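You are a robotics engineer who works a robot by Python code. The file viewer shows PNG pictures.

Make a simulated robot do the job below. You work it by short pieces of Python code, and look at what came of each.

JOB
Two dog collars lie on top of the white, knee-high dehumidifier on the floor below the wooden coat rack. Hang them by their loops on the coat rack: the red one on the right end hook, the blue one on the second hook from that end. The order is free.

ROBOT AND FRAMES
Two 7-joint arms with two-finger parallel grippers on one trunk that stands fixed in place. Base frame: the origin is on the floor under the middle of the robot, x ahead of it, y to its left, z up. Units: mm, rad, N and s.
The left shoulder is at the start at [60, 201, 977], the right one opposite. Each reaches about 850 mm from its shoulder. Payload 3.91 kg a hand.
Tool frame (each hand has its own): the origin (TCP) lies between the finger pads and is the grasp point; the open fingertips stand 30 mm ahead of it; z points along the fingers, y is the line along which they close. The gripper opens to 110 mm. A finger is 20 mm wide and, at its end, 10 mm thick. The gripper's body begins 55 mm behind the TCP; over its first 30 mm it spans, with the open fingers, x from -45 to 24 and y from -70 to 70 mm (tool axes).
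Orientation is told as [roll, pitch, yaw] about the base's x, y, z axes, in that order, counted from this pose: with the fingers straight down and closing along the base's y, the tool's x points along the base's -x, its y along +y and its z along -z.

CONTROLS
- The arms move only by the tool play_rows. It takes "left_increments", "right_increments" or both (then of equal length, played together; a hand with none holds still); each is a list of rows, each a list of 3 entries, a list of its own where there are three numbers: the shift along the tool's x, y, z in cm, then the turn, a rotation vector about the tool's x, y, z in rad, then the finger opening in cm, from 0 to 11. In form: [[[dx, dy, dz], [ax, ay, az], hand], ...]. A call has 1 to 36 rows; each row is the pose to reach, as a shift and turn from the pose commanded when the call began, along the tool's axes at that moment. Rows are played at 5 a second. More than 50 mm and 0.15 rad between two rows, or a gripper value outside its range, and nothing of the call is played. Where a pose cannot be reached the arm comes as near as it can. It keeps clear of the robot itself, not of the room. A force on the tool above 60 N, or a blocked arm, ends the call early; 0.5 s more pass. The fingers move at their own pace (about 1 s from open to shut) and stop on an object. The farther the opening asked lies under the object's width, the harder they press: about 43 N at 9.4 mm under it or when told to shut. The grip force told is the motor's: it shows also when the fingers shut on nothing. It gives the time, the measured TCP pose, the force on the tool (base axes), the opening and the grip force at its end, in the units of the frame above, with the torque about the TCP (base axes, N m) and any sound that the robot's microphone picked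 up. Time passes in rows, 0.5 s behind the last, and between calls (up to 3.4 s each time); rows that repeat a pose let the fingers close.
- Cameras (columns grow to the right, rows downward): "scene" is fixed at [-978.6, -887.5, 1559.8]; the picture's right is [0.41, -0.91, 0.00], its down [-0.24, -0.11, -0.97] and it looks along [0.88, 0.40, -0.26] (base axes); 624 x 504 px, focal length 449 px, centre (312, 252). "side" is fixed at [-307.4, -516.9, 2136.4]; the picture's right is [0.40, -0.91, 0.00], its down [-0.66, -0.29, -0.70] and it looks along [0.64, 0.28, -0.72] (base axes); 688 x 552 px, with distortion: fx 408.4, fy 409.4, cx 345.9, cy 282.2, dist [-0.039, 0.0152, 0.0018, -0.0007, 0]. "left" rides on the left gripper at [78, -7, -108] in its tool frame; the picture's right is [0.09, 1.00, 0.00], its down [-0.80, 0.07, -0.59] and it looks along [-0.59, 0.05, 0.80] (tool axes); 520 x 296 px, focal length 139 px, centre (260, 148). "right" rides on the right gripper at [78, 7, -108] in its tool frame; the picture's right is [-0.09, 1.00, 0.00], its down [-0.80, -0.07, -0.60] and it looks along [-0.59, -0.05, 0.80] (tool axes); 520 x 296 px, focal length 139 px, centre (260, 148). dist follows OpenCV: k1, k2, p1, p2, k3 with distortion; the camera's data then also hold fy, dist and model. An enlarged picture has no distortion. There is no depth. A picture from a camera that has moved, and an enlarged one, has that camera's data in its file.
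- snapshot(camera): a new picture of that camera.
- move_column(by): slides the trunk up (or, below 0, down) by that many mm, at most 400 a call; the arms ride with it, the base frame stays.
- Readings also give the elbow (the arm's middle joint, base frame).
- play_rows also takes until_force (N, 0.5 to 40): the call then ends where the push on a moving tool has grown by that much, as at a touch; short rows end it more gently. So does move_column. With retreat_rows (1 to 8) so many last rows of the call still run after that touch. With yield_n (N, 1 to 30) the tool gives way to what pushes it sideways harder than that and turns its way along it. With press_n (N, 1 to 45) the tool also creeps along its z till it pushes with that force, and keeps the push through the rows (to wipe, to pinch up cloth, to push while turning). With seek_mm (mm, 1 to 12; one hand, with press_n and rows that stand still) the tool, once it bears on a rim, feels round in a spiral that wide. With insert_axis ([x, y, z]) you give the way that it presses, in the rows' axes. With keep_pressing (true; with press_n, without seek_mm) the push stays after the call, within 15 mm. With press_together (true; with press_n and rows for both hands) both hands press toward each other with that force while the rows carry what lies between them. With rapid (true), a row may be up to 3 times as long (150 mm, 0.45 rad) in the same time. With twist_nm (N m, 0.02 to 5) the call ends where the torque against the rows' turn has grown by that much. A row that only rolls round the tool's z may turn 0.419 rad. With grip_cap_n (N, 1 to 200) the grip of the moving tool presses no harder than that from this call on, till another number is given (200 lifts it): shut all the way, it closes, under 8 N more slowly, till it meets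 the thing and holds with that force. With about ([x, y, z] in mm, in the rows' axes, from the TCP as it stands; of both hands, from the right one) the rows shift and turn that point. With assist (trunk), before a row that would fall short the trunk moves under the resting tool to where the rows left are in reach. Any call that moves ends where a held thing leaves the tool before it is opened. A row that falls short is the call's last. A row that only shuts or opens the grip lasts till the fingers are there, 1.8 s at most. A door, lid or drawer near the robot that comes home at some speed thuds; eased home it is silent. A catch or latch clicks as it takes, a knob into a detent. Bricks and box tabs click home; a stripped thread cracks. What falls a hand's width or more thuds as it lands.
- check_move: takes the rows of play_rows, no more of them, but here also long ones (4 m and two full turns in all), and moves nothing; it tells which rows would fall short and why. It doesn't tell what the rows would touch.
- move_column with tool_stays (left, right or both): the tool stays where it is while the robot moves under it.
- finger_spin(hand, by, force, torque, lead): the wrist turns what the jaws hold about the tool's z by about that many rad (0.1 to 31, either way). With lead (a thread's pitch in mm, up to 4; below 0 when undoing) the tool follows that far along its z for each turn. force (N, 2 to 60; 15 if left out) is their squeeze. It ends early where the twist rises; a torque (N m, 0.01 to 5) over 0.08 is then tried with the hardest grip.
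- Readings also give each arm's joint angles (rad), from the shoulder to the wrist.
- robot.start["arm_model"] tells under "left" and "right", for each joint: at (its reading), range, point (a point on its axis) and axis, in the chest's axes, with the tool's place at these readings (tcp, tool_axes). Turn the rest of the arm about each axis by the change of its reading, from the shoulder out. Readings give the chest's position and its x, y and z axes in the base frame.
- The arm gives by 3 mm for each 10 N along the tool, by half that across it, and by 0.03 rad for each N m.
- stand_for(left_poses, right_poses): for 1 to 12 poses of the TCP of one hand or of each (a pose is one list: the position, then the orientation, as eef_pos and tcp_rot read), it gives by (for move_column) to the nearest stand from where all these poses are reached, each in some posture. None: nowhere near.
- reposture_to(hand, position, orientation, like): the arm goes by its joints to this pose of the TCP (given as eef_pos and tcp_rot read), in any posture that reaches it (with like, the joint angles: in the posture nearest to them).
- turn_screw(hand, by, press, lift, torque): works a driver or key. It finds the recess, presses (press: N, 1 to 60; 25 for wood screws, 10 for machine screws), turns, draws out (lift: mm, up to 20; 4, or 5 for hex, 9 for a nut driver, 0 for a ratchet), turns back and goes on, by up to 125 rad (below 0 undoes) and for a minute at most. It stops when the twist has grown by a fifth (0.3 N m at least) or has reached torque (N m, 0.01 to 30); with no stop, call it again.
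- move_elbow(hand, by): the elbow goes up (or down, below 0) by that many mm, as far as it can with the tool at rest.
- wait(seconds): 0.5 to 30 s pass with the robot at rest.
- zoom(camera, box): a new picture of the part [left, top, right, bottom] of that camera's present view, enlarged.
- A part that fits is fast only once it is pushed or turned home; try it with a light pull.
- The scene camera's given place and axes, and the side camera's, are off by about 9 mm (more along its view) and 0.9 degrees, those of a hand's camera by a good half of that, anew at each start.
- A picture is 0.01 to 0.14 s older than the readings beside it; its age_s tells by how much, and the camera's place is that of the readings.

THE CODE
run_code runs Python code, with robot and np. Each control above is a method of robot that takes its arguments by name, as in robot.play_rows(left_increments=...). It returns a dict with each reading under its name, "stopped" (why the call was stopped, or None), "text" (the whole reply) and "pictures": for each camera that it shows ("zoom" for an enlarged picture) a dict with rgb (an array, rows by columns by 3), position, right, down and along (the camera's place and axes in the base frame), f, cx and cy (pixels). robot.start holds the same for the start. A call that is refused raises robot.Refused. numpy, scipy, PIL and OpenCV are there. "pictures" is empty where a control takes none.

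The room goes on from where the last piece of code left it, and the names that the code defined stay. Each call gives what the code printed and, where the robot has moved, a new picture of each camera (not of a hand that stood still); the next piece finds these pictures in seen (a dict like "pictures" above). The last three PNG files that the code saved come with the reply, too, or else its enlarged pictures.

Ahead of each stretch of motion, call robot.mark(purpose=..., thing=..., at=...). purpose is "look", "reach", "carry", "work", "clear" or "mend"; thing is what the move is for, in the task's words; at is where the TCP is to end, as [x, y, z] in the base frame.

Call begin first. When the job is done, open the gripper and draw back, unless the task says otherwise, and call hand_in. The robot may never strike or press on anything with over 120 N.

Request:
begin()

```text
The code runs in /workdir/runs/start0.
time: 0.0
left_eef_pos: [420.2, 200.2, 1213.5]
left_tcp_rot: [0.001, 0.001, 0.0]
left_contact_force: [-0.5, 0.4, 0.0]
left_ft_torque: [0.01, -0.01, 0.01]
left_grip_width: 109.9
left_grasp_force: 0.0
left_joint angles: [-0.511, 0.274, -0.162, 1.005, -0.309, 1.972, 0.244]
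left_elbow: [140.7, 272.1, 1300.2]
right_eef_pos: [419.8, -202.1, 1214.5]
right_tcp_rot: [0.0, 0.001, 0.001]
right_contact_force: [0.1, -0.3, -1.4]
right_ft_torque: [-0.02, 0.02, 0.01]
right_grip_width: 110.2
right_grasp_force: 0.1
right_joint angles: [-0.476, 0.272, -0.112, 1.005, -0.323, 1.976, 0.255]
right_elbow: [143.0, -273.2, 1295.3]
trunk travel left (down, up): [-421.0, 169.0]
chest position: [0.8, 1.1, 977.1]
chest axes: [[1.0, 0.0, -0.0015], [0.0, 1.0, 0.0], [0.0015, 0.0, 1.0]]
at 0 s; pictures: scene, right, left, side
```

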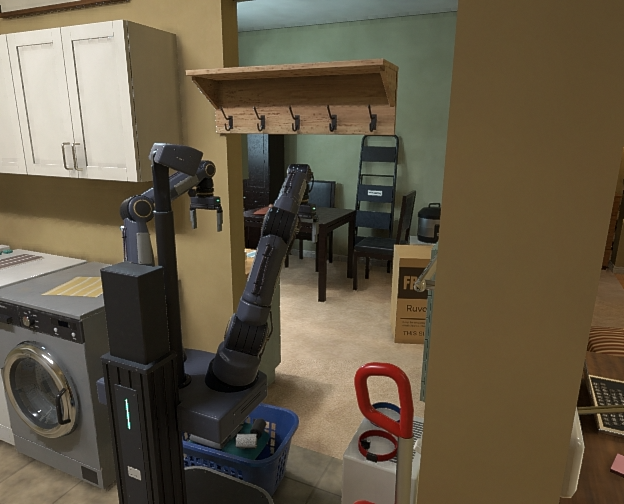

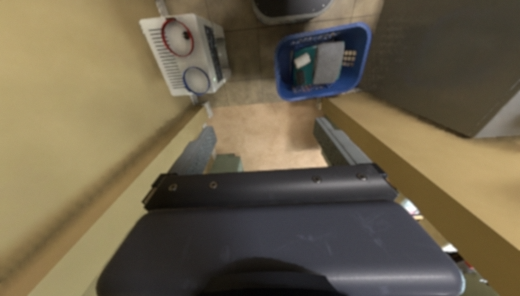

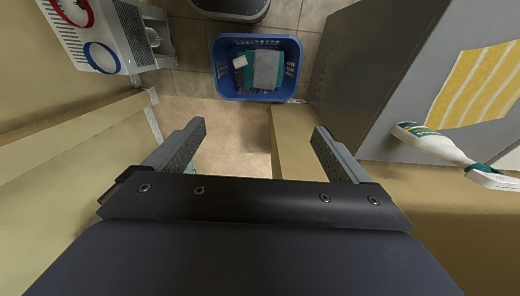

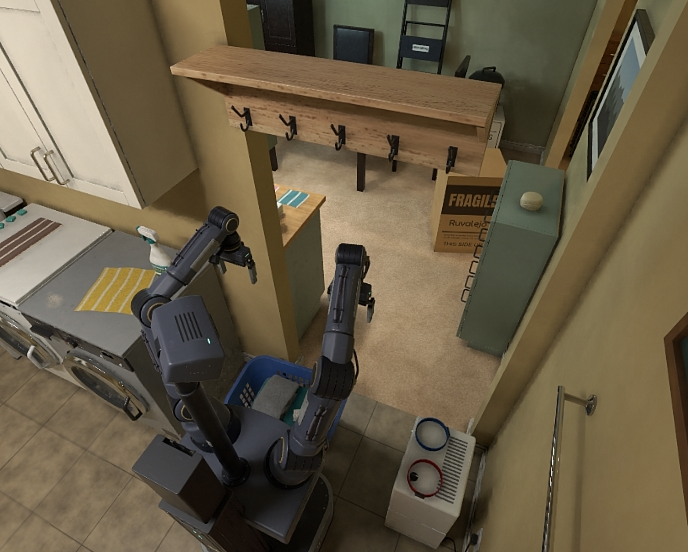

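```python
S=robot.start
print(S.keys())
for k,p in S['pictures'].items():
    print(k,{a:(b if a!='rgb' else b.shape) for a,b in p.items()})
print(S['arm_model'])
z1=robot.zoom(camera='side',box=[380,400,490,510])
z2=robot.zoom(camera='scene',box=[330,385,440,495])
z3=robot.zoom(camera='right',box=[130,0,240,110])
```

```text
dict_keys(['stopped', 'text', 'time', 'left_eef_pos', 'left_tcp_rot', 'left_contact_force', 'left_ft_torque', 'left_grip_width', 'left_grasp_force', 'left_joint angles', 'left_elbow', 'right_eef_pos', 'right_tcp_rot', 'right_contact_force', 'right_ft_torque', 'right_grip_width', 'right_grasp_force', 'right_joint angles', 'right_elbow', 'trunk travel left (down, up)', 'chest position', 'chest axes', 'pictures', 'arm_model'])
scene {'position': array([-978.6, -887.5, 1559.8]), 'right': array([ 0.4143, -0.9102,  0.    ]), 'down': array([-0.2357, -0.1073, -0.9659]), 'along': array([ 0.8791,  0.4001, -0.2589]), 'f': 449.1, 'cx': 312.0, 'cy': 252.0, 'age_s': 0.046, 'rgb': (504, 624, 3)}
right {'position': array([ 340.6, -194.2, 1321.1]), 'right': array([8.85e-02, 9.96e-01, 1.00e-04]), 'down': array([ 0.8013, -0.0713,  0.5941]), 'along': array([ 0.5917, -0.0526, -0.8044]), 'f': 139.2, 'cx': 260.0, 'cy': 148.0, 'age_s': 0.028, 'rgb': (296, 520, 3)}
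left {'position': array([ 343.3,  195.1, 1322.2]), 'right': array([-9.030e-02,  9.959e-01,  3.000e-04]), 'down': array([0.8016, 0.0724, 0.5934]), 'along': array([ 0.591 ,  0.0538, -0.8049]), 'f': 139.2, 'cx': 260.0, 'cy': 148.0, 'age_s': 0.028, 'rgb': (296, 520, 3)}
side {'position': array([-307.4, -516.9, 2136.4]), 'right': array([ 0.4039, -0.9148,  0.    ]), 'down': array([-0.6565, -0.2898, -0.6964]), 'along': array([ 0.6371,  0.2813, -0.7176]), 'f': 408.4, 'cx': 345.9, 'cy': 282.2, 'fy': 409.4, 'dist': array([-0.039 ,  0.0152,  0.0018, -0.0007,  0.    ]), 'model': 'radial', 'age_s': 0.046, 'rgb': (552, 688, 3)}
{'left': {'at': [-0.51086, 0.27384, -0.16266, 1.00479, -0.30962, 1.97205, 0.2447], 'range': [[-2.25147, 2.25147], [-1.46608, 2.05949], [-2.56563, 2.56563], [0.03491, 2.6529], [-2.86234, 2.86234], [-2.00713, 2.00713], [-3.00197, 3.00197]], 'point': [[58.7, 146.2, -150.9], [58.5, 201.4, 0.3], [82.3, 222.3, 96.6], [137.7, 271.1, 321.4], [226.8, 248.8, 360.6], [416.1, 201.5, 443.9], [416.3, 201.5, 373.9]], 'axis': [[-0.0015, 0.3429, 0.9394], [0.4894, 0.8194, -0.2984], [-0.2344, -0.206, -0.9501], [0.3469, 0.8953, -0.2797], [-0.8923, 0.223, -0.3926], [0.2423, 0.9702, 0.0006], [-0.0023, 0.0, 1.0]], 'slides': [False, False, False, False, False, False, False], 'tcp': [416.6, 201.5, 238.9], 'tool_axes': [[-1.0, 0.0, -0.0023], [0.0, 1.0, 0.0], [0.0023, 0.0, -1.0]]}, 'right': {'at': [-0.47647, 0.27192, -0.111, 1.00479, -0.32306, 1.97589, 0.25569], 'range': [[-2.25147, 2.25147], [-1.46608, 2.05949], [-2.56563, 2.56563], [0.03491, 2.6529], [-2.86234, 2.86234], [-2.00713, 2.00713], [-3.00197, 3.00197]], 'point': [[58.7, -146.2, -150.9], [58.5, -201.4, 0.3], [82.5, -223.1, 96.4], [138.7, -273.9, 320.6], [227.4, -250.7, 360.1], [415.8, -201.4, 444.2], [416.0, -201.4, 374.2]], 'axis':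 [[0.0015, 0.3429, -0.9394], [-0.4592, 0.8347, 0.304], [0.2373, -0.2145, 0.9475], [-0.3616, 0.8857, 0.2911], [0.8883, 0.2324, 0.3962], [-0.253, 0.9675, -0.0004], [0.0022, 0.0002, -1.0]], 'slides': [False, False, False, False, False, False, False], 'tcp': [416.3, -201.3, 239.2], 'tool_axes': [[-1.0, -0.0002, -0.0022], [-0.0002, 1.0, 0.0002], [0.0022, 0.0002, -1.0]]}}
at 0 s; pictures: 002_zoom.png, 003_zoom.png, 004_zoom.png
```

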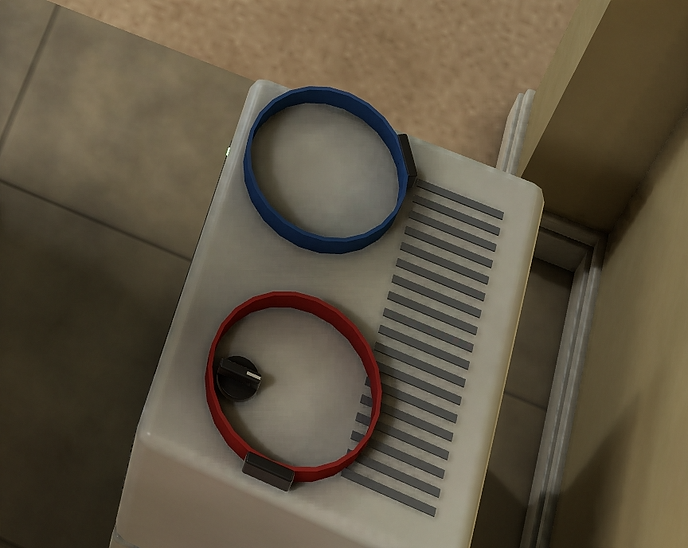

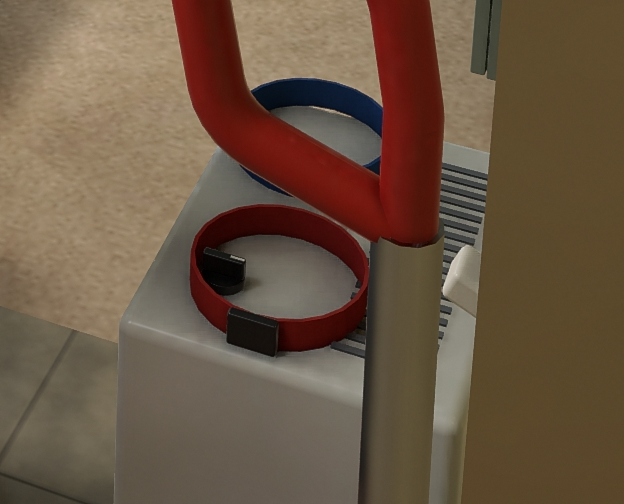

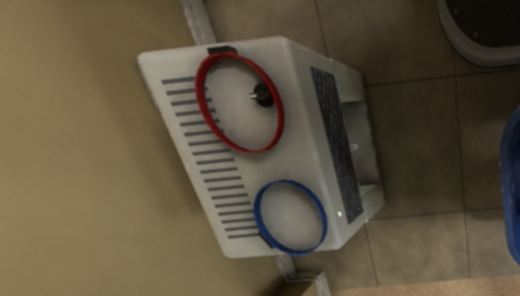

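```python
for z in (z1,z2,z3):
    print({a:(b if a!='rgb' else b.shape) for a,b in z['pictures']['zoom'].items()})
z4=robot.zoom(camera='side',box=[370,105,480,195])
z5=robot.zoom(camera='scene',box=[310,75,410,155])
z6=robot.zoom(camera='left',box=[30,0,170,90])
for z in (z4,z5,z6):
    print({a:(b if a!='rgb' else b.shape) for a,b in z['pictures']['zoom'].items()})
```

```text
{'position': array([-307.4, -516.9, 2136.4]), 'right': array([ 0.4039, -0.9148,  0.    ]), 'down': array([-0.6565, -0.2898, -0.6964]), 'along': array([ 0.6371,  0.2813, -0.7176]), 'f': 1996.1, 'cx': -96.8, 'cy': -575.7, 'age_s': 0.046, 'rgb': (548, 688, 3)}
{'position': array([-978.6, -887.5, 1559.8]), 'right': array([ 0.4143, -0.9102,  0.    ]), 'down': array([-0.2357, -0.1073, -0.9659]), 'along': array([ 0.8791,  0.4001, -0.2589]), 'f': 2057.6, 'cx': -22.5, 'cy': -609.4, 'age_s': 0.046, 'rgb': (504, 624, 3)}
{'position': array([ 340.6, -194.2, 1321.1]), 'right': array([8.85e-02, 9.96e-01, 1.00e-04]), 'down': array([ 0.8013, -0.0713,  0.5941]), 'along': array([ 0.5917, -0.0526, -0.8044]), 'f': 374.5, 'cx': 461.8, 'cy': 398.3, 'age_s': 0.028, 'rgb': (296, 520, 3)}
{'position': array([-307.4, -516.9, 2136.4]), 'right': array([ 0.4039, -0.9148,  0.    ]), 'down': array([-0.6565, -0.2898, -0.6964]), 'along': array([ 0.6371,  0.2813, -0.7176]), 'f': 2433.5, 'cx': -133.1, 'cy': 1067.9, 'age_s': 0.046, 'rgb': (548, 688, 3)}
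{'position': array([-978.6, -887.5, 1559.8]), 'right': array([ 0.4143, -0.9102,  0.    ]), 'down': array([-0.2357, -0.1073, -0.9659]), 'along': array([ 0.8791,  0.4001, -0.2589]), 'f': 2802.3, 'cx': 12.5, 'cy': 1106.9, 'age_s': 0.046, 'rgb': (504, 624, 3)}
{'position': array([ 343.3,  195.1, 1322.2]), 'right': array([-9.030e-02,  9.959e-01,  3.000e-04]), 'down': array([0.8016, 0.0724, 0.5934]), 'along': array([ 0.591 ,  0.0538, -0.8049]), 'f': 457.7, 'cx': 786.2, 'cy': 486.8, 'age_s': 0.028, 'rgb': (296, 520, 3)}
at 0 s; pictures: 005_zoom.png, 006_zoom.png, 007_zoom.png
```

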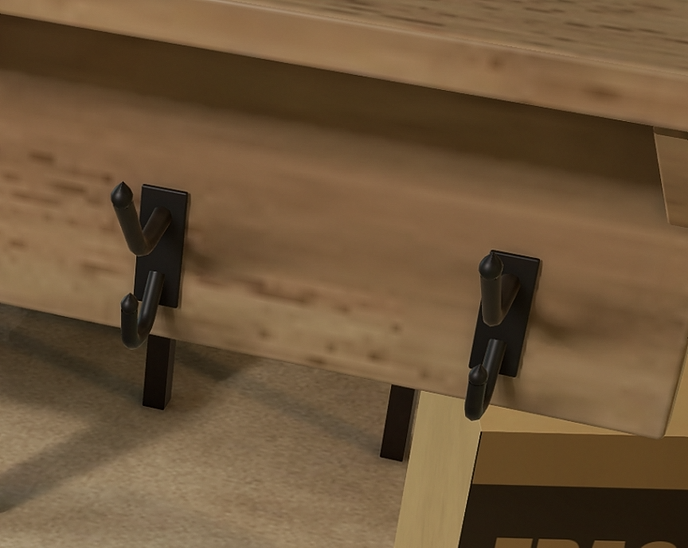

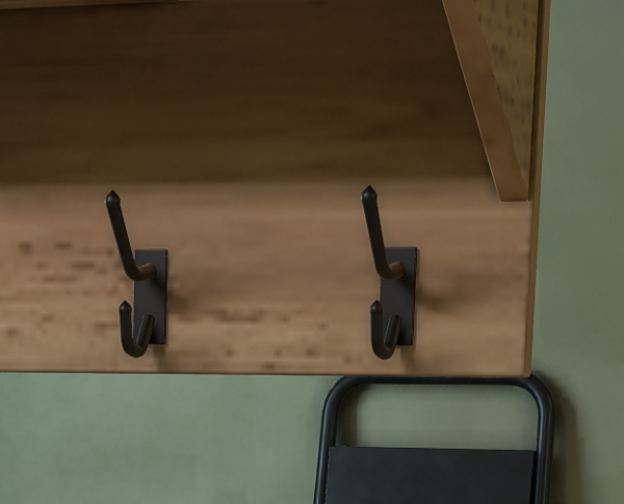

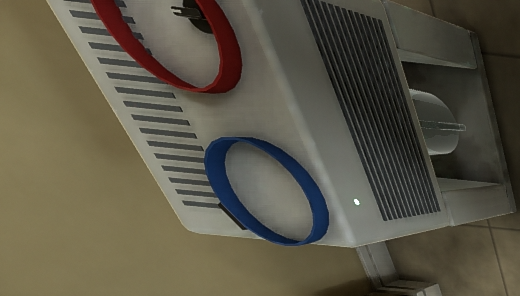

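```python
import cv2
from PIL import Image
from scipy.spatial.transform import Rotation as Rot
from scipy.optimize import least_squares
np.set_printoptions(precision=3,suppress=True,linewidth=160)
def Z(z): return z['pictures']['zoom']
def ray(p,u,v):
    x=(u-p['cx'])/p['f']; y=(v-p['cy'])/p.get('fy',p['f'])
    if p.get('dist') is not None:
        K=np.array([[p['f'],0,p['cx']],[0,p['fy'],p['cy']],[0,0,1]])
        x,y=cv2.undistortPoints(np.array([[[u,v]]],float),K,np.array(p['dist']))[0,0]
    d=p['along']+x*p['right']+y*p['down']
    return np.array(p['position'],float),d/np.linalg.norm(d)
def proj(p,X):
    X=np.atleast_2d(X)-p['position']
    zz=X@p['along']; x=X@p['right']/zz; y=X@p['down']/zz
    if p.get('dist') is not None:
        k1,k2,p1,p2,k3=p['dist']; r2=x*x+y*y; c=1+k1*r2+k2*r2**2+k3*r2**3
        x,y=x*c+2*p1*x*y+p2*(r2+2*x*x), y*c+p1*(r2+2*y*y)+2*p2*x*y
    return np.c_[x*p['f']+p['cx'],y*p.get('fy',p['f'])+p['cy']]
def tri(obs):
    A=np.zeros((3,3));b=np.zeros(3);rs=[]
    for p,u,v in obs:
        o,d=ray(p,u,v);M=np.eye(3)-np.outer(d,d);A+=M;b+=M@o;rs.append((o,M))
    X=np.linalg.solve(A,b)
    return X,np.array([np.linalg.norm(M@(X-o)) for o,M in rs])
def onz(p,u,v,z):
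    o,d=ray(p,u,v);return o+d*(z-o[2])/d[2]
print('h1 top tip',tri([(Z(z4),492,253),(Z(z5),369,185)]))
print('h1 elbow',tri([(Z(z4),492,317),(Z(z5),384,272)]))
print('h1 base',tri([(Z(z4),511,283),(Z(z5),398,269)]))
print('h1 low tip',tri([(Z(z4),479,364),(Z(z5),376,300)]))
print('h1 low bottom',tri([(Z(z4),475,412),(Z(z5),383,353)]))
print('h1 plate tr',tri([(Z(z4),541,259),(Z(z5),416,247)]))
print('h1 plate br',tri([(Z(z4),518,377),(Z(z5),413,345)]))
print('h2 top tip',tri([(Z(z4),123,182),(Z(z5),112,190)]))
print('h2 elbow',tri([(Z(z4),139,248),(Z(z5),134,274)]))
print('h2 base',tri([(Z(z4),163,217),(Z(z5),150,271)]))
print('h2 low tip',tri([(Z(z4),130,293),(Z(z5),125,300)]))
print('h2 plate tr',tri([(Z(z4),189,193),(Z(z5),167,250)]))
print('h2 plate br',tri([(Z(z4),178,308),(Z(z5),166,344)]))
print('board br',tri([(Z(z4),661,437),(Z(z5),527,377)]))
print('knob white',tri([(Z(z1),254,375),(Z(z2),237,258),(Z(z3),254,96)]))
print('led',tri([(Z(z1),228,152),(Z(z3),339,214),(Z(z6),357,202)]))
print('red buckle top',tri([(Z(z1),270,460),(Z(z2),253,315),(Z(z3),220,49)]))
print('corner',tri([(Z(z1),140,435),(Z(z2),123,323),(Z(z3),283,38)]))
```

```text
h1 top tip (array([ 646.98 , -373.645, 1654.823]), array([0.873, 0.873]))
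h1 elbow (array([ 683.54 , -373.237, 1607.891]), array([1.136, 1.136]))
h1 base (array([ 710.867, -373.963, 1610.46 ]), array([1.69, 1.69]))
h1 low tip (array([ 671.036, -373.172, 1591.886]), array([1.512, 1.512]))
h1 low bottom (array([ 684.126, -374.069, 1561.687]), array([1.116, 1.116]))
h1 plate tr (array([ 712.574, -384.199, 1623.009]), array([1.783, 1.783]))
h1 plate br (array([ 711.972, -384.943, 1566.628]), array([2.031, 2.031]))
h2 top tip (array([ 644.077, -215.086, 1655.412]), array([0.861, 0.861]))
h2 elbow (array([ 680.619, -214.211, 1608.176]), array([0.136, 0.136]))
h2 base (array([ 707.154, -215.17 , 1610.775]), array([1.124, 1.124]))
h2 low tip (array([ 667.393, -214.868, 1592.803]), array([1.092, 1.092]))
h2 plate tr (array([ 709.496, -225.476, 1623.192]), array([1.225, 1.225]))
h2 plate br (array([ 709.114, -225.807, 1567.099]), array([1.214, 1.214]))
board br (array([ 720.7  , -452.431, 1547.932]), array([1.142, 1.142]))
knob white (array([ 282.453, -530.296,  551.721]), array([14.676,  6.417,  8.572]))
led (array([ 472.764, -464.661,  484.424]), array([9.877, 8.313, 3.275]))
red buckle top (array([ 226.566, -558.42 ,  554.456]), array([15.716,  5.319, 10.592]))
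corner (array([ 216.259, -466.286,  524.511]), array([13.437,  6.433,  7.069]))
at 0 s; pictures: none, as the robot has not moved
```

```python
z7=robot.zoom(camera='side',box=[320,250,410,340])
z8=robot.zoom(camera='side',box=[195,215,285,305])
z9=robot.zoom(camera='scene',box=[165,165,255,245])
```

```text
at 0 s; pictures: 008_zoom.png, 009_zoom.png, 010_zoom.png
```

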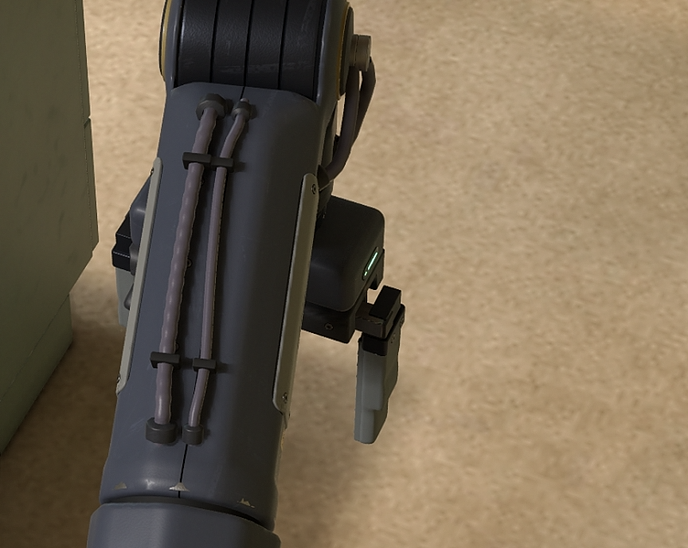

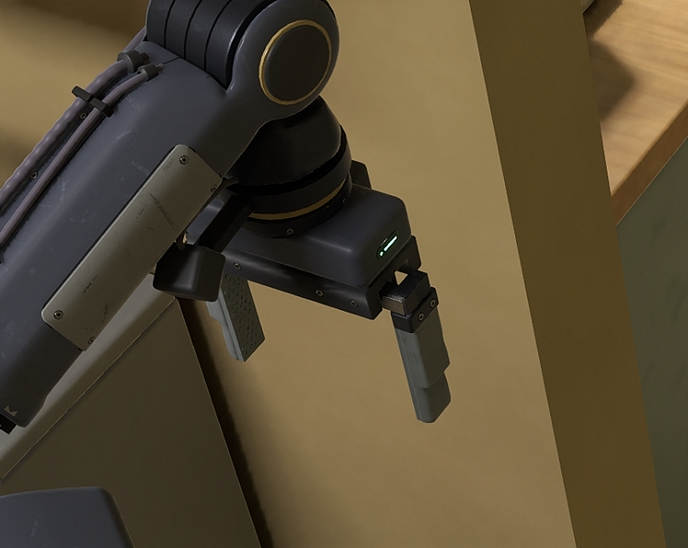

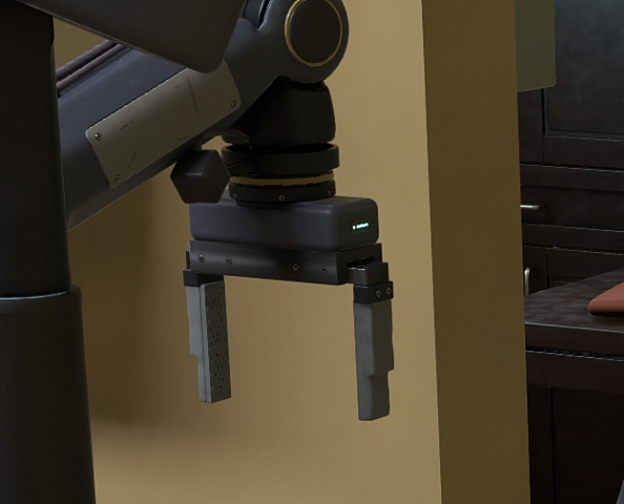

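```python
z10=robot.zoom(camera='scene',box=[265,175,355,255])
z11=robot.zoom(camera='side',box=[360,330,688,552])
z12=robot.zoom(camera='scene',box=[270,230,560,504])
```

```text
at 0 s; pictures: 011_zoom.png, 012_zoom.png, 013_zoom.png
```

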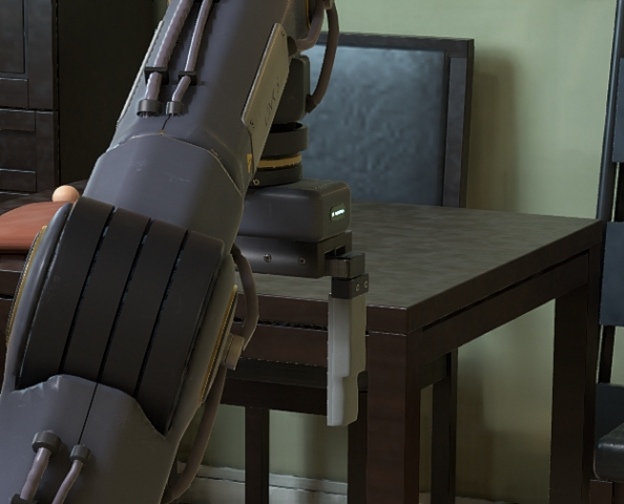

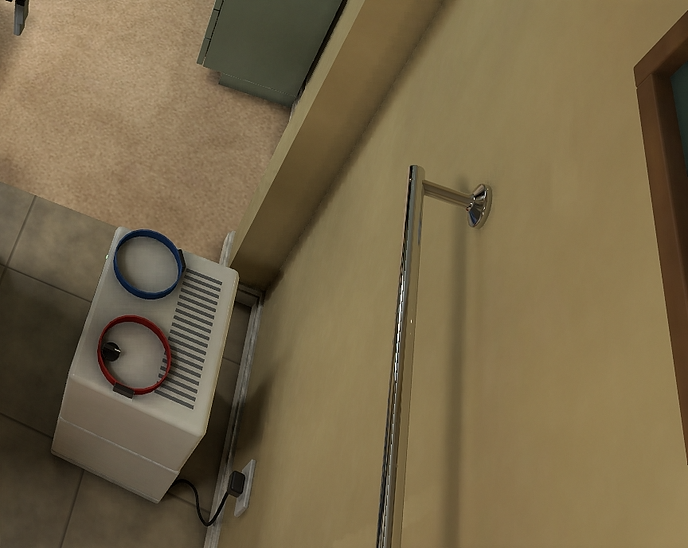

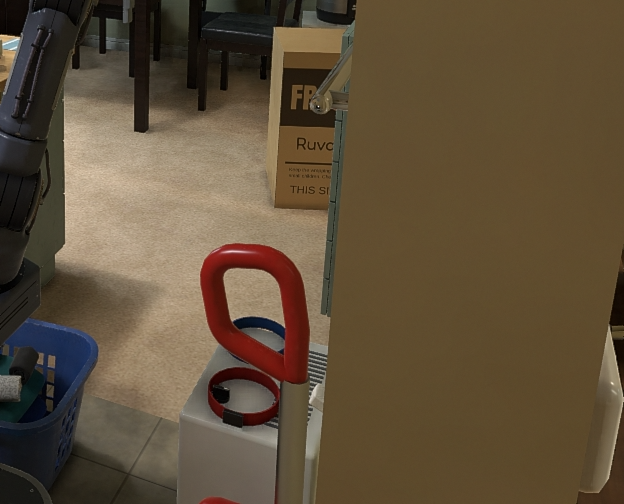

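```python
CAMS=['scene','side','left','right']
def corr(p,name,c):
    # c: 6-vector, shift (mm) and rotation in the camera's own axes
    M=np.c_[p['right'],p['down'],p['along']]
    U,_,Vt=np.linalg.svd(M);M=U@Vt
    M2=M@Rot.from_rotvec(c[3:]).as_matrix()
    q=dict(p);q['position']=p['position']+M@c[:3];q['right'],q['down'],q['along']=M2.T
    return q
known=[((410.2,135.2,1183.5),[('side',Z(z8),431,423),('scene',Z(z9),372,420)]),
((410.2,255.2,1183.5),[('side',Z(z8),244,362),('scene',Z(z9),211,403)]),
((409.8,-267.2,1184.5),[('side',Z(z7),373,444),('scene',Z(z10),342,426)])]
for X,o in known:
    for n,p,u,v in o: print(n,proj(p,np.array(X)),u,v)
pts={
'h1tip':[('side',Z(z4),492,253),('scene',Z(z5),369,185)],
'h1elb':[('side',Z(z4),492,317),('scene',Z(z5),384,272)],
'h1base':[('side',Z(z4),511,283),('scene',Z(z5),398,269)],
'h1low':[('side',Z(z4),479,364),('scene',Z(z5),376,300)],
'h1lowb':[('side',Z(z4),475,412),('scene',Z(z5),383,353)],
'h1tr':[('side',Z(z4),541,259),('scene',Z(z5),416,247)],
'h1br':[('side',Z(z4),518,377),('scene',Z(z5),413,345)],
'h2tip':[('side',Z(z4),123,182),('scene',Z(z5),112,190)],
'h2elb':[('side',Z(z4),139,248),('scene',Z(z5),134,274)],
'h2low':[('side',Z(z4),130,293),('scene',Z(z5),125,300)],
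'h2tr':[('side',Z(z4),189,193),('scene',Z(z5),167,250)],
'h2br':[('side',Z(z4),178,308),('scene',Z(z5),166,344)],
'board':[('side',Z(z4),661,437),('scene',Z(z5),527,377)],
'knob':[('side',Z(z1),254,375),('scene',Z(z2),237,258),('right',Z(z3),254,96),('left',Z(z6),178,11)],
'led':[('side',Z(z1),228,152),('right',Z(z3),339,214),('left',Z(z6),357,202)],
'rbuck':[('side',Z(z1),270,460),('scene',Z(z2),253,315),('right',Z(z3),220,49)],
'corner':[('side',Z(z1),140,435),('scene',Z(z2),123,323),('right',Z(z3),283,38)],
}
def bundle(pts,known,sig=1.5,verbose=True):
    names=list(pts)
    X0=np.array([tri([(p,u,v) for n,p,u,v in pts[k]])[0] for k in names])
    def res(x):
        C={n:x[6*i:6*i+6] for i,n in enumerate(CAMS)}
        X=x[24:].reshape(-1,3);r=[]
        for n in CAMS:
            s=1 if n in('scene','side') else 0.55
            r+=list(C[n]/(s*np.array([5,5,9,.009,.009,.009])))
        for Xk,o in known:
            for n,p,u,v in o: r+=list((proj(corr(p,n,C[n]),np.array(Xk))[0]-(u,v))/3)
        for k,Xk in zip(names,X):
            for n,p,u,v in pts[k]: r+=list((proj(corr(p,n,C[n]),Xk)[0]-(u,v))/sig)
        return np.array(r)
    s=least_squares(res,np.r_[np.zeros(24),X0.ravel()],x_scale='jac',loss='soft_l1')
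    cov=np.linalg.inv(s.jac.T@s.jac);sd=np.sqrt(np.diag(cov))
    C={n:s.x[6*i:6*i+6] for i,n in enumerate(CAMS)}
    P=dict(zip(names,s.x[24:].reshape(-1,3)))
    if verbose:
        print('cost',s.cost,'max',np.abs(s.fun).max())
        for n in CAMS: print(n,C[n][:3],np.degrees(C[n][3:]))
        for k,e in zip(names,sd[24:].reshape(-1,3)): print(k,P[k].round(1),e.round(1))
    return C,P
C,P=bundle(pts,known)
```

```text
side [[415.535 416.176]] 431 423
scene [[372.413 427.55 ]] 372 420
side [[229.6   352.595]] 244 362
scene [[214.112 410.292]] 211 403
side [[353.044 442.022]] 373 444
scene [[343.783 428.545]] 342 426
cost 9.387693379275822 max 1.9200112784658738
scene [-0.258  0.278  2.862] [-0.058  0.038 -0.254]
side [-3.546 -2.684  1.309] [-0.09  -0.208  0.607]
left [0.29  0.09  2.732] [-0.061  0.164 -0.   ]
right [-0.871  0.907  1.55 ] [-0.128 -0.028 -0.211]
h1tip [ 645.6 -371.  1652.5] [4.  2.1 2.4]
h1elb [ 681.7 -370.7 1605.6] [3.9 2.1 2.4]
h1base [ 708.8 -371.7 1608.2] [4.1 2.1 2.5]
h1low [ 669.4 -370.6 1589.6] [3.8 2.  2.4]
h1lowb [ 682.1 -371.3 1559.4] [3.8 2.  2.4]
h1tr [ 710.4 -382.1 1620.7] [4.2 2.2 2.5]
h1br [ 709.7 -382.6 1564.4] [3.9 2.1 2.5]
h2tip [ 646.6 -211.5 1652.7] [3.9 2.2 2.2]
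h2elb [ 682.3 -210.4 1605.5] [3.9 2.2 2.2]
h2low [ 669.5 -211.2 1590. ] [3.8 2.1 2.2]
h2tr [ 711.  -222.4 1620.5] [4.1 2.2 2.3]
h2br [ 710.4 -222.5 1564.4] [3.9 2.1 2.3]
board [ 716.3 -449.9 1546. ] [3.9 2.1 2.6]
knob [ 281.2 -527.7  551.9] [3.5 2.5 4.2]
led [ 471.4 -457.4  486.2] [3.9 2.9 5.4]
rbuck [ 227.3 -556.   552.9] [3.7 2.6 4.3]
corner [ 216.2 -462.9  522.5] [3.4 2.6 4.3]
at 0 s; pictures: none, as the robot has not moved
```

```python
def mask(rgb,col):
    r,g,b=[rgb[...,i].astype(float) for i in range(3)]
    if col=='red': return (r>1.9*g+4)&(r>1.9*b+4)
    return (b>1.35*r+5)&(b>1.1*g)
def ringpts(c,n,R,N=48):
    n=n/np.linalg.norm(n);a=np.cross(n,[0,1,0.01]);a/=np.linalg.norm(a);b=np.cross(n,a)
    t=np.linspace(0,2*np.pi,N+1)
    return c+R*(np.outer(np.cos(t),a)+np.outer(np.sin(t),b))
def render(p,c,n,R,h,t=3.5,ss=2):
    H,W=p['rgb'].shape[:2];im=np.zeros((H*ss,W*ss),np.uint8)
    n=n/np.linalg.norm(n)
    L=[proj(p,ringpts(c+s*h/2*n,n,R+k*t/2)) for s in(-1,1) for k in(-1,1)]
    for i in range(len(L[0])-1):
        q=np.array([l[j] for l in L for j in(i,i+1)])
        cv2.fillConvexPoly(im,cv2.convexHull(((q*ss-0.5)*16).astype(np.int32)),255,shift=4)
    return cv2.resize(im,(W,H),interpolation=cv2.INTER_AREA)/255.
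from scipy.optimize import minimize
views=[corr(Z(z1),'side',C['side']),corr(Z(z2),'scene',C['scene']),corr(Z(z3),'right',C['right']),corr(Z(z6),'left',C['left'])]
fit={}
for col,x0,vs in(('red',[295,-560,540,66,22],[0,1,3]),('blue',[450,-520,540,62,20],[0,2,3])):
    ms=[mask(views[i]['rgb'],col).astype(float) for i in vs]
    if col=='red':
        ms[1][:200]=0;ms[1][:,371:]=0;ms[1][:212,305:]=0;ms[1][:235,345:]=0
    x=np.array(x0,float)
    for bl in (8,2):
        mb=[cv2.GaussianBlur(m,(0,0),bl) for m in ms]
        def f(x): return np.concatenate([(cv2.GaussianBlur(render(views[i],x[:3],np.array([0,0,1.]),x[3],x[4]),(0,0),bl)-m)[::2,::2].ravel() for i,m in zip(vs,mb)])
        def J(x): return np.array([(f(x+e*.5)-f(x-e*.5)) for e in np.eye(5)]).T
        s=least_squares(f,x,J,max_nfev=25);x=s.x
    fit[col]=x;print(col,x,s.cost)
ims=[]
for v in views:
    im=v['rgb'].copy()
    for col,x in fit.items():
        for s in(-1,1):
            cv2.polylines(im,[proj(v,ringpts(x[:3]+[0,0,s*x[4]/2],np.array([0,0,1.]),x[3])).astype(np.int32)],True,(0,255,0),1)
    ims.append(im)
Image.fromarray(ims[0]).save('a.png');Image.fromarray(ims[1]).save('b.png');Image.fromarray(np.vstack(ims[2:])).save('c.png')
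```

```text
red [ 290.503 -557.457  541.15    62.871   21.971] 268.87838966543075
blue [ 464.005 -535.471  539.782   63.028   21.484] 241.061776780491
at 0 s; pictures: a.png, b.png, c.png
```

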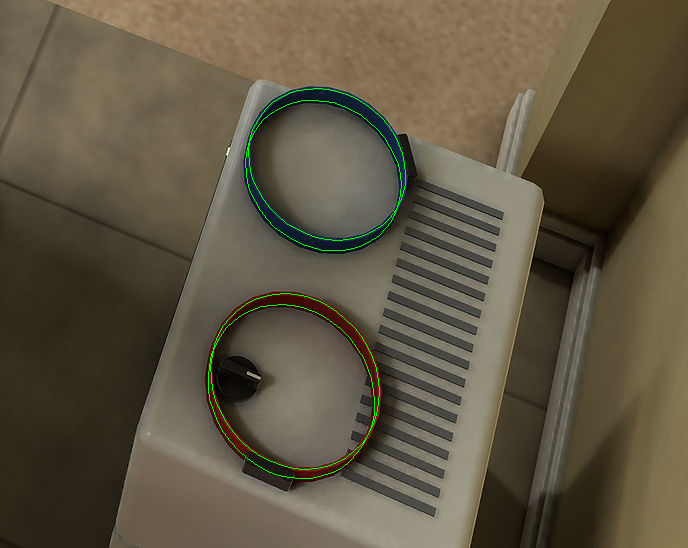

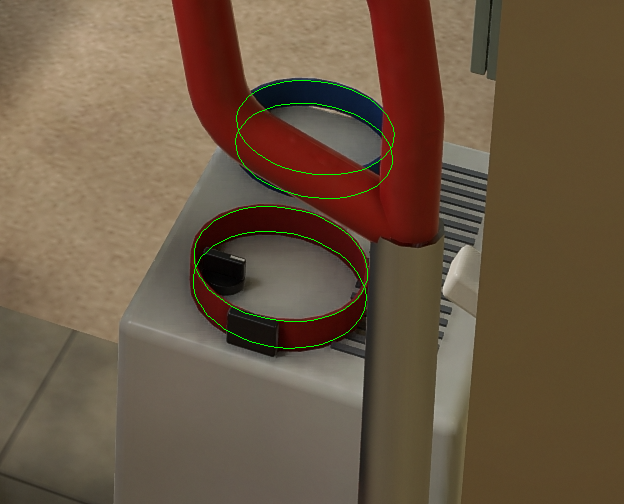

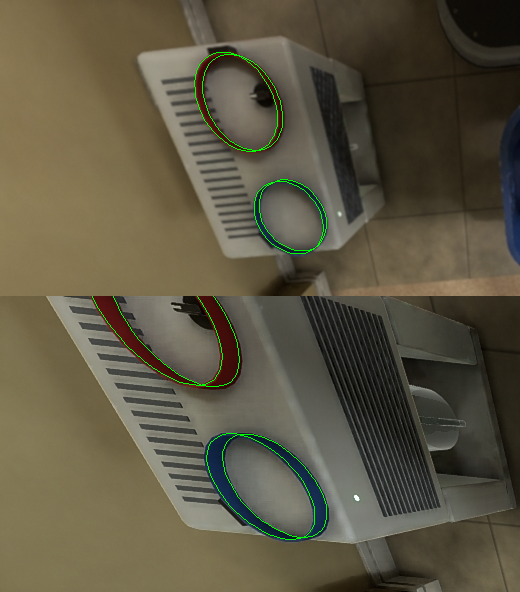

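```python
def cz(z,n): return corr(Z(z),n,C[n])
sp={n:corr(S['pictures'][n],n,C[n]) for n in CAMS}
print('wall base',onz(cz(z11,'side'),204,547,0),onz(cz(z11,'side'),250,305,0),onz(cz(z1,'side'),575,272,0))
print('dehum corners',[onz(cz(z1,'side'),u,v,529).round() for u,v in((258,80),(542,190),(140,432))],onz(cz(z11,'side'),202,436,529))
print('shelf front right',tri([(sp['side'],489,118),(sp['scene'],383,60)]),'left',tri([(sp['side'],171,68),(sp['scene'],186,70)]))
def ony(p,u,v,y):
    o,d=ray(p,u,v);return o+d*(y-o[1])/d[1]
for y in(-740,-760,-780): print('rail mount',ony(cz(z11,'side'),481,205,y),'rail end',ony(cz(z11,'side'),416,168,y+70),'near end',ony(cz(z12,'scene'),319,104,y+70))
print('cabinet corner',tri([(sp['side'],139,208),(sp['scene'],137,182)]))
print('knob centre',onz(cz(z1,'side'),239,380,538),'blue buckle',onz(cz(z1,'side'),407,155,552))
AM=S['arm_model']['right']
def fk(q,chest=np.array([0.8,1.1,977.1])):
    R=np.eye(3);t=np.zeros(3);pts=[]
    for i in range(7):
        p=np.array(AM['point'][i]);a=np.array(AM['axis'][i]);a=a/np.linalg.norm(a)
        pts.append(R@p+t+chest)
        Ri=Rot.from_rotvec(a*(q[i]-AM['at'][i])).as_matrix()
        t=t+R@(p-Ri@p);R=R@Ri
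    return R@np.array(AM['tcp'])+t+chest,R@np.array(AM['tool_axes']).T,np.array(pts)
for e in(0.035,0.2,0.4,0.6,1.0,1.5,2,2.6):
    q=np.array(AM['at']);q[3]=e;_,_,pp=fk(q);print(e,np.linalg.norm(pp[5]-pp[1]))
R0=np.diag([-1.,1,-1])
def Rof(rpy): return Rot.from_euler('xyz',rpy).as_matrix()@R0
def rpyof(R): return Rot.from_matrix(R@R0.T).as_euler('xyz')
r=robot.check_move(right_increments=[[[13,-42,60],[0,0,0],4]])
print(r)
```

```text
wall base [ 176.392 -813.914    0.   ] [ 721.954 -808.713    0.   ] [ 718.901 -814.062    0.   ]
dehum corners [array([ 521., -463.,  529.]), array([ 521., -703.,  529.]), array([ 216., -462.,  529.])] [ 211.344 -701.451  529.   ]
shelf front right (array([ 535.073, -450.754, 1782.003]), array([3.342, 3.342])) left (array([ 524.08 ,  337.614, 1786.285]), array([0.291, 0.291]))
rail mount [ 121.4   -740.    1547.825] rail end [  78.402 -670.    1623.687] near end [ 213.365 -670.    1145.927]
rail mount [ 158.996 -760.    1495.998] rail end [ 127.248 -690.    1558.458] near end [ 103.291 -690.    1184.129]
rail mount [ 196.592 -780.    1444.171] rail end [ 176.094 -710.    1493.229] near end [  -6.782 -710.    1222.33 ]
cabinet corner (array([ 435.143,  562.519, 1351.603]), array([3.668, 3.668]))
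knob centre [ 278.279 -519.174  538.   ] blue buckle [ 494.985 -593.626  552.   ]
0.035 649.9123223501646
0.2 646.7703394631275
0.4 637.0774845025361
0.6 621.0303130807656
1.0 570.5803366393902
1.5 475.9449385861092
2 351.89621317189545
2.6 175.6947720670897
{'stopped': None, 'text': 'every row is in reach', 'every row is in reach': '', 'pictures': {}}
at 0 s; pictures: scene, side
```

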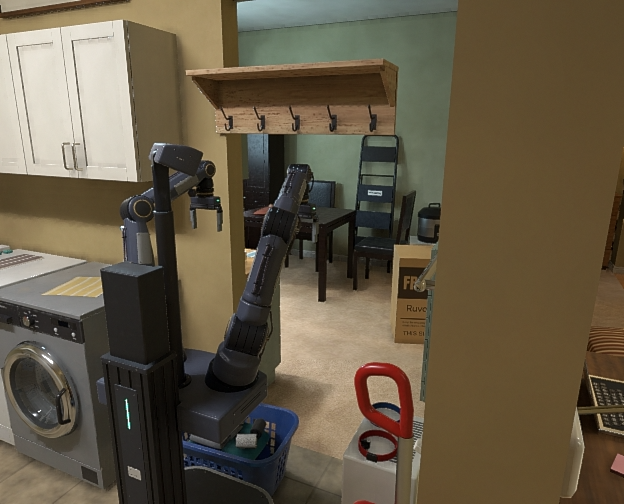

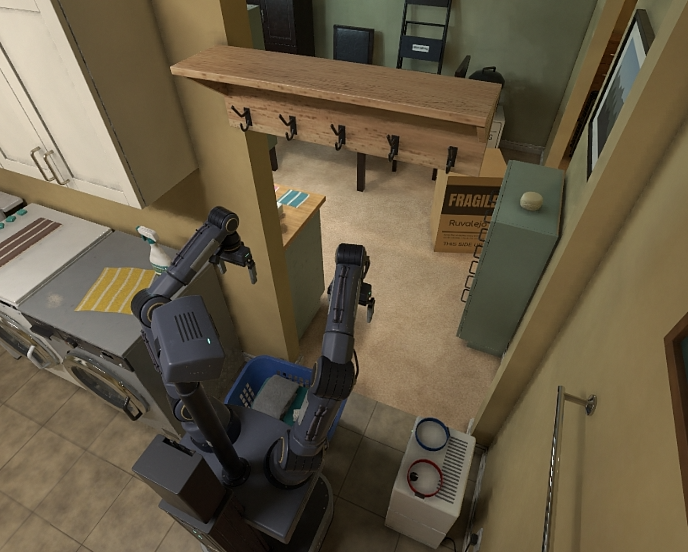

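```python
from scipy.interpolate import CubicSpline, PchipInterpolator
from scipy.spatial.transform import Slerp
def Rpick(yaw): return Rot.from_euler('z',yaw,degrees=True).as_matrix()@R0
def Rhang(roll,up=0): return Rot.from_euler('y',-90-up,degrees=True).as_matrix()@Rpick(roll)
lo,hi=np.array(AM['range']).T
def ik(p,R,q0,h=0):
    ch=np.array([0.8,1.1,977.1+h])
    def f(q):
        a,B,pp=fk(q,ch);return np.r_[(a-p)/10,Rot.from_matrix(B@R.T).as_rotvec()*30,(q-q0)*0.3]
    s=least_squares(f,np.clip(q0,lo+1e-3,hi-1e-3),bounds=(lo,hi));return s.x,np.linalg.norm(s.fun[:3])*10,fk(s.x,ch)[2]
def torows(st,poses):
    p0=np.array(st['right_eef_pos']);Rs=Rof(st['right_tcp_rot'])
    return [[list(Rs.T@(p-p0)/10),list(Rot.from_matrix(Rs.T@R).as_rotvec()),float(g)] for p,R,g in poses]
def bez(ctrl,t):
    from math import comb
    n=len(ctrl)-1
    return sum(comb(n,i)*np.outer(t**i*(1-t)**(n-i),c) for i,c in enumerate(ctrl))
def path(p0,Ra,g0,ctrl,Rb,g1,vmax=42,wmax=0.13,rot=(0,1),ramp=3):
    t=np.linspace(0,1,400);X=bez([np.array(p0,float)]+[np.array(c,float) for c in ctrl],t)
    L=np.r_[0,np.cumsum(np.linalg.norm(np.diff(X,axis=0),axis=1))];u=L/L[-1]
    w=np.clip((u-rot[0])/(rot[1]-rot[0]),0,1);w=0.5*w+0.5*w*w*(3-2*w)
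    rv=Rot.from_matrix(Ra.T@Rb).as_rotvec()
    c=np.r_[0,np.cumsum(np.maximum(np.diff(L)/vmax,np.diff(w)*np.linalg.norm(rv)/wmax))]
    n=1
    while True:
        v=np.minimum(1,np.minimum(np.arange(1,n+1),np.arange(n,0,-1))/(ramp+1))
        if v.sum()>=c[-1]:break
        n+=1
    out=[]
    for s in np.cumsum(v)/v.sum()*c[-1]:
        ww=np.interp(s,c,w)
        out.append((np.array([np.interp(s,c,X[:,i]) for i in range(3)]),Ra@Rot.from_rotvec(rv*ww).as_matrix(),g0+(g1-g0)*ww))
    return out
def show(r):
    for k in('stopped','time','right_eef_pos','right_tcp_rot','right_contact_force','right_ft_torque','right_grip_width','right_grasp_force','right_joint angles','right_elbow','chest position'): print(k,r.get(k))
    for k in r:
        if k not in S: print(k,r[k])
def onring(c,a,R=63): return np.array([c[0]+R*np.cos(np.radians(a)),c[1]+R*np.sin(np.radians(a)),564.])
gb=onring(fit['blue'],245);gr=onring(fit['red'],228)
print(gb,gr)
pa=path(S['right_eef_pos'],Rof(S['right_tcp_rot']),11,[[450,-400,1020],gb+[0,0,260],gb+[0,0,60]],Rpick(-25),4,rot=(0,.9))
q=np.array(S['right_joint angles'])
for p,R,g in pa[::2]:
    q,e,pp=ik(p,R,q);print(p.round(),q.round(2),round(e,1),pp[3].round())
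print(len(pa),robot.check_move(right_increments=torows(S,pa+[(gb,Rpick(-25),4)]))['text'])
pb=path(gb+[0,0,140],Rpick(-25),0,[gb+[20,30,400],[560,-260,1300],[520,-211,1550],[580,-211,1550]],Rhang(-90),0,rot=(0.05,.97))
for p,R,g in pb[::2]:
    q,e,pp=ik(p,R,q,140);print(p.round(),q.round(2),round(e,1),pp[3].round())
print(len(pb))
def pose(p,R): return list(map(float,p))+list(map(float,rpyof(R)))
print(robot.stand_for(right_poses=[pose([643,-211,1548],Rhang(-90)),pose([673,-211,1490],Rhang(-90)),pose([643,-392,1550],Rhang(-70)),pose([673,-392,1494],Rhang(-70)),pose(gr,Rpick(-42))])['text'])
```

```text
[ 437.38  -592.569  564.   ] [ 248.348 -604.275  564.   ]
[ 421. -209. 1207.] [-0.45  0.27 -0.12  1.03 -0.32  1.95  0.23] 0.0 [ 139. -276. 1297.]
[ 426. -245. 1172.] [-0.37  0.22 -0.16  1.16 -0.32  1.83  0.17] 0.0 [ 128. -288. 1297.]
[ 432. -302. 1115.] [-0.25  0.19 -0.24  1.31 -0.31  1.65  0.06] 0.0 [ 121. -299. 1295.]
[ 436. -357. 1057.] [-0.12  0.21 -0.31  1.4  -0.28  1.48 -0.03] 0.0 [ 130. -306. 1291.]
[ 439. -411.  997.] [ 0.03  0.28 -0.36  1.44 -0.23  1.31 -0.13] 0.0 [ 153. -314. 1282.]
[ 440. -462.  934.] [ 0.18  0.39 -0.39  1.44 -0.17  1.16 -0.22] 0.0 [ 186. -330. 1263.]
[ 440. -508.  868.] [ 0.34  0.53 -0.39  1.39 -0.1   1.04 -0.29] 0.0 [ 221. -353. 1232.]
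[ 439. -548.  798.] [ 0.48  0.69 -0.37  1.31 -0.03  0.94 -0.34] 0.0 [ 250. -383. 1188.]
[ 438. -577.  723.] [ 0.59  0.87 -0.34  1.2   0.01  0.85 -0.36] 0.0 [ 273. -411. 1134.]
[ 437. -591.  654.] [ 0.67  1.03 -0.31  1.09  0.04  0.79 -0.38] 0.0 [ 287. -429. 1079.]
[ 437. -593.  624.] [ 0.69  1.1  -0.3   1.04  0.04  0.76 -0.39] 0.0 [ 291. -434. 1054.]
21 every row is in reach
[ 438. -591.  714.] [ 0.73  1.23 -0.29  0.94  0.05  0.73 -0.39] 0.0 [ 297. -438. 1152.]
[ 443. -581.  765.] [ 0.68  1.1  -0.3   1.07  0.05  0.74 -0.37] 0.0 [ 293. -430. 1199.]
[ 454. -555.  842.] [ 0.64  0.88 -0.26  1.24  0.1   0.76 -0.35] 0.0 [ 269. -420. 1266.]
[ 466. -522.  918.] [ 0.61  0.68 -0.21  1.39  0.18  0.77 -0.32] 0.0 [ 234. -405. 1322.]
[ 478. -486.  991.] [ 0.59  0.5  -0.15  1.51  0.28  0.77 -0.27] 0.0 [ 194. -386. 1366.]
[ 489. -447. 1063.] [ 0.56  0.33 -0.09  1.61  0.42  0.74 -0.21] 0.0 [ 151. -365. 1398.]
[ 501. -408. 1135.] [ 0.52  0.17 -0.03  1.7   0.57  0.68 -0.13] 0.0 [ 110. -342. 1420.]
[ 511. -368. 1207.] [ 0.46  0.04  0.03  1.77  0.69  0.58 -0.03] 0.0 [  71. -322. 1433.]
[ 521. -329. 1279.] [ 0.39 -0.06  0.12  1.79  0.75  0.42  0.14] 0.0 [  40. -309. 1437.]
[ 530. -292. 1352.] [ 0.43 -0.11  0.34  1.76  0.59  0.25  0.49] 0.1 [  24. -300. 1438.]
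[ 539. -256. 1427.] [ 1.02 -0.2   1.    1.65  0.46  0.18  0.84] 0.2 [  24. -261. 1448.]
[ 550. -226. 1502.] [ 1.41 -0.36  1.32  1.46  0.54  0.23  1.02] 0.1 [  40. -198. 1455.]
[ 570. -212. 1547.] [ 1.65 -0.45  1.46  1.25  0.59  0.34  1.11] 0.0 [  71. -166. 1453.]
26
by: None
at 0 s; pictures: scene, side
```

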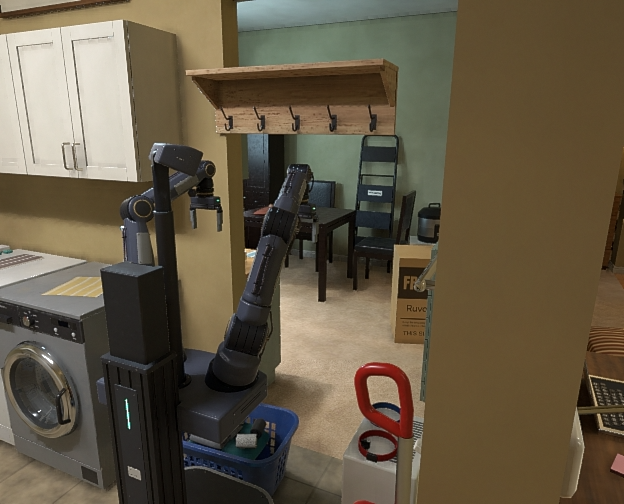

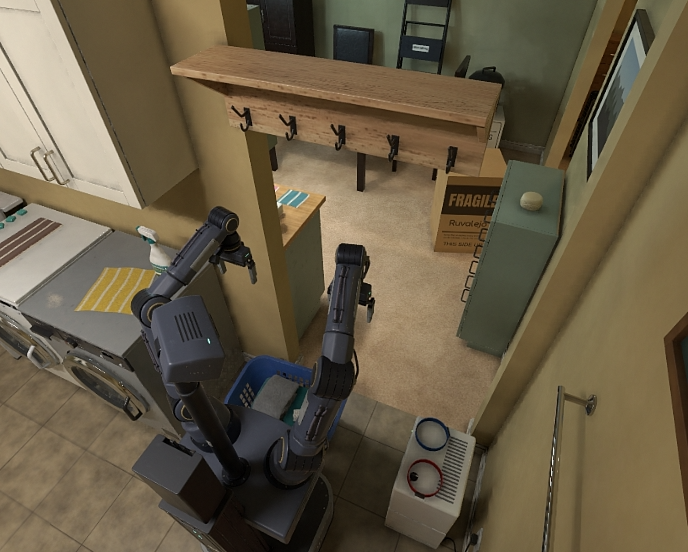

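```python
for nm,p,R in(('b pass',[643,-211,1548],Rhang(-90)),('b fin',[673,-211,1490],Rhang(-90)),('r pass',[643,-392,1550],Rhang(-70)),('r fin',[673,-392,1494],Rhang(-70)),('r pass90',[643,-371,1548],Rhang(-90)),('r pass90 up',[653,-371,1545],Rhang(-90,6)),('r fin90',[673,-371,1490],Rhang(-90)),('r pick',gr,Rpick(-42)),('b pick',gb,Rpick(-25))):
    print(nm,np.round(pose(p,R),2),np.abs(Rof(rpyof(R))-R).max().round(4),robot.stand_for(right_poses=[pose(p,R)])['text'])
for h in(100,120,140,160):
    print(h,robot.stand_for(right_poses=[pose(gr-[0,0,h],Rpick(-42))])['text'])
    d=np.array([0,0,h])
    ps=[(gb,Rpick(-25),4)]+[(p-d,R,4) for p,R,g in pb[3::2]]+[(np.array(p)-d,Rhang(-90),4) for p in([643,-211,1548],[673,-211,1490])]
    print(robot.check_move(right_increments=torows(S,ps))['text'])
    pr=path(gr,Rpick(-42),0,[gr+[0,0,400],[560,-420,1250],[520,-371,1550],[580,-371,1550]],Rhang(-90),0,rot=(0.08,.97))
    ps=[(gr-d,Rpick(-42),4)]+[(p-d,R,4) for p,R,g in pr[3::2]]+[(np.array(p)-d,Rhang(-90),4) for p in([643,-371,1548],[673,-371,1490])]
    print(robot.check_move(right_increments=torows(S,ps))['text'])
```

```text
b pass [ 643.   -211.   1548.      1.57    0.     -1.57] 0.0 by: 100.0
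b fin [ 673.   -211.   1490.      1.57    0.     -1.57] 0.0 by: 100.0
r pass [ 643.   -392.   1550.      1.57   -0.35   -1.57] 0.0 by: None
r fin [ 673.   -392.   1494.      1.57   -0.35   -1.57] 0.0 by: 100.0
r pass90 [ 643.   -371.   1548.      1.57    0.     -1.57] 0.0 by: None
r pass90 up [ 653.   -371.   1545.      1.68    0.     -1.57] 0.0 by: 100.0
r fin90 [ 673.   -371.   1490.      1.57    0.     -1.57] 0.0 by: 100.0
r pick [ 248.35 -604.28  564.      0.      0.     -0.73] 0.0 by: 0.0
b pick [ 437.38 -592.57  564.      0.      0.     -0.44] 0.0 by: -200.0
100 by: -100.0
every row is in reach
every row is in reach
120 by: -100.0
every row is in reach
every row is in reach
140 by: -100.0
every row is in reach
every row is in reach
160 by: -100.0
every row is in reach
every row is in reach
at 0 s; pictures: scene, side
```

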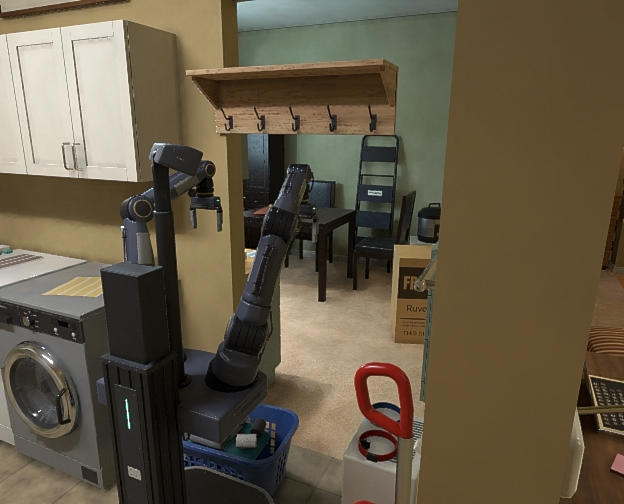

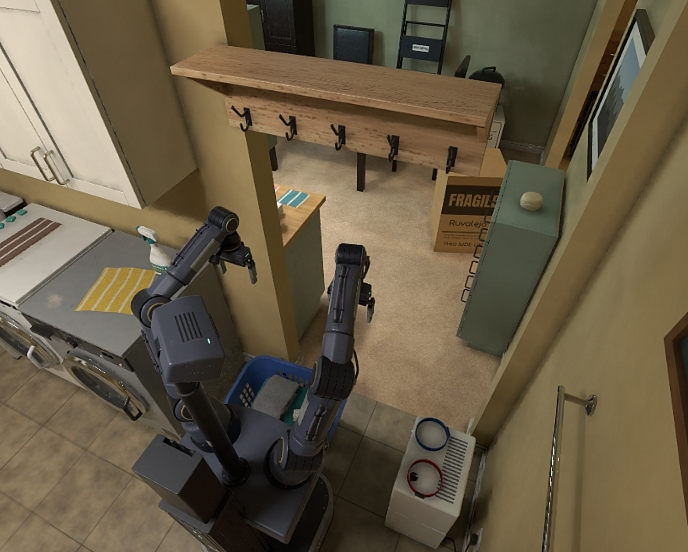

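```python
robot.mark(purpose='reach',thing='blue dog collar',at=list(map(float,gb)))
r=robot.play_rows(right_increments=torows(S,pa));show(r)
a1=robot.zoom(camera='side',box=[380,400,490,510])
a2=robot.zoom(camera='scene',box=[330,365,440,475])
a3=robot.zoom(camera='right',box=[180,50,400,180])
```

```text
stopped None
time 5.2
right_eef_pos [438.3, -591.4, 624.8]
right_tcp_rot [-0.006, -0.001, -0.437]
right_contact_force [0.0, 0.4, 0.7]
right_ft_torque [-0.01, -0.02, 0.01]
right_grip_width 38.9
right_grasp_force 0.0
right_joint angles [0.682, 1.091, -0.318, 1.063, 0.052, 0.749, -0.391]
right_elbow [290.7, -432.6, 1058.2]
chest position [1.5, -1.3, 976.9]
right joints allow a turn about the tool's z of [3.84, -2.967]
at 5 s; pictures: scene, right, side, 042_zoom.png, 043_zoom.png, 044_zoom.png
```

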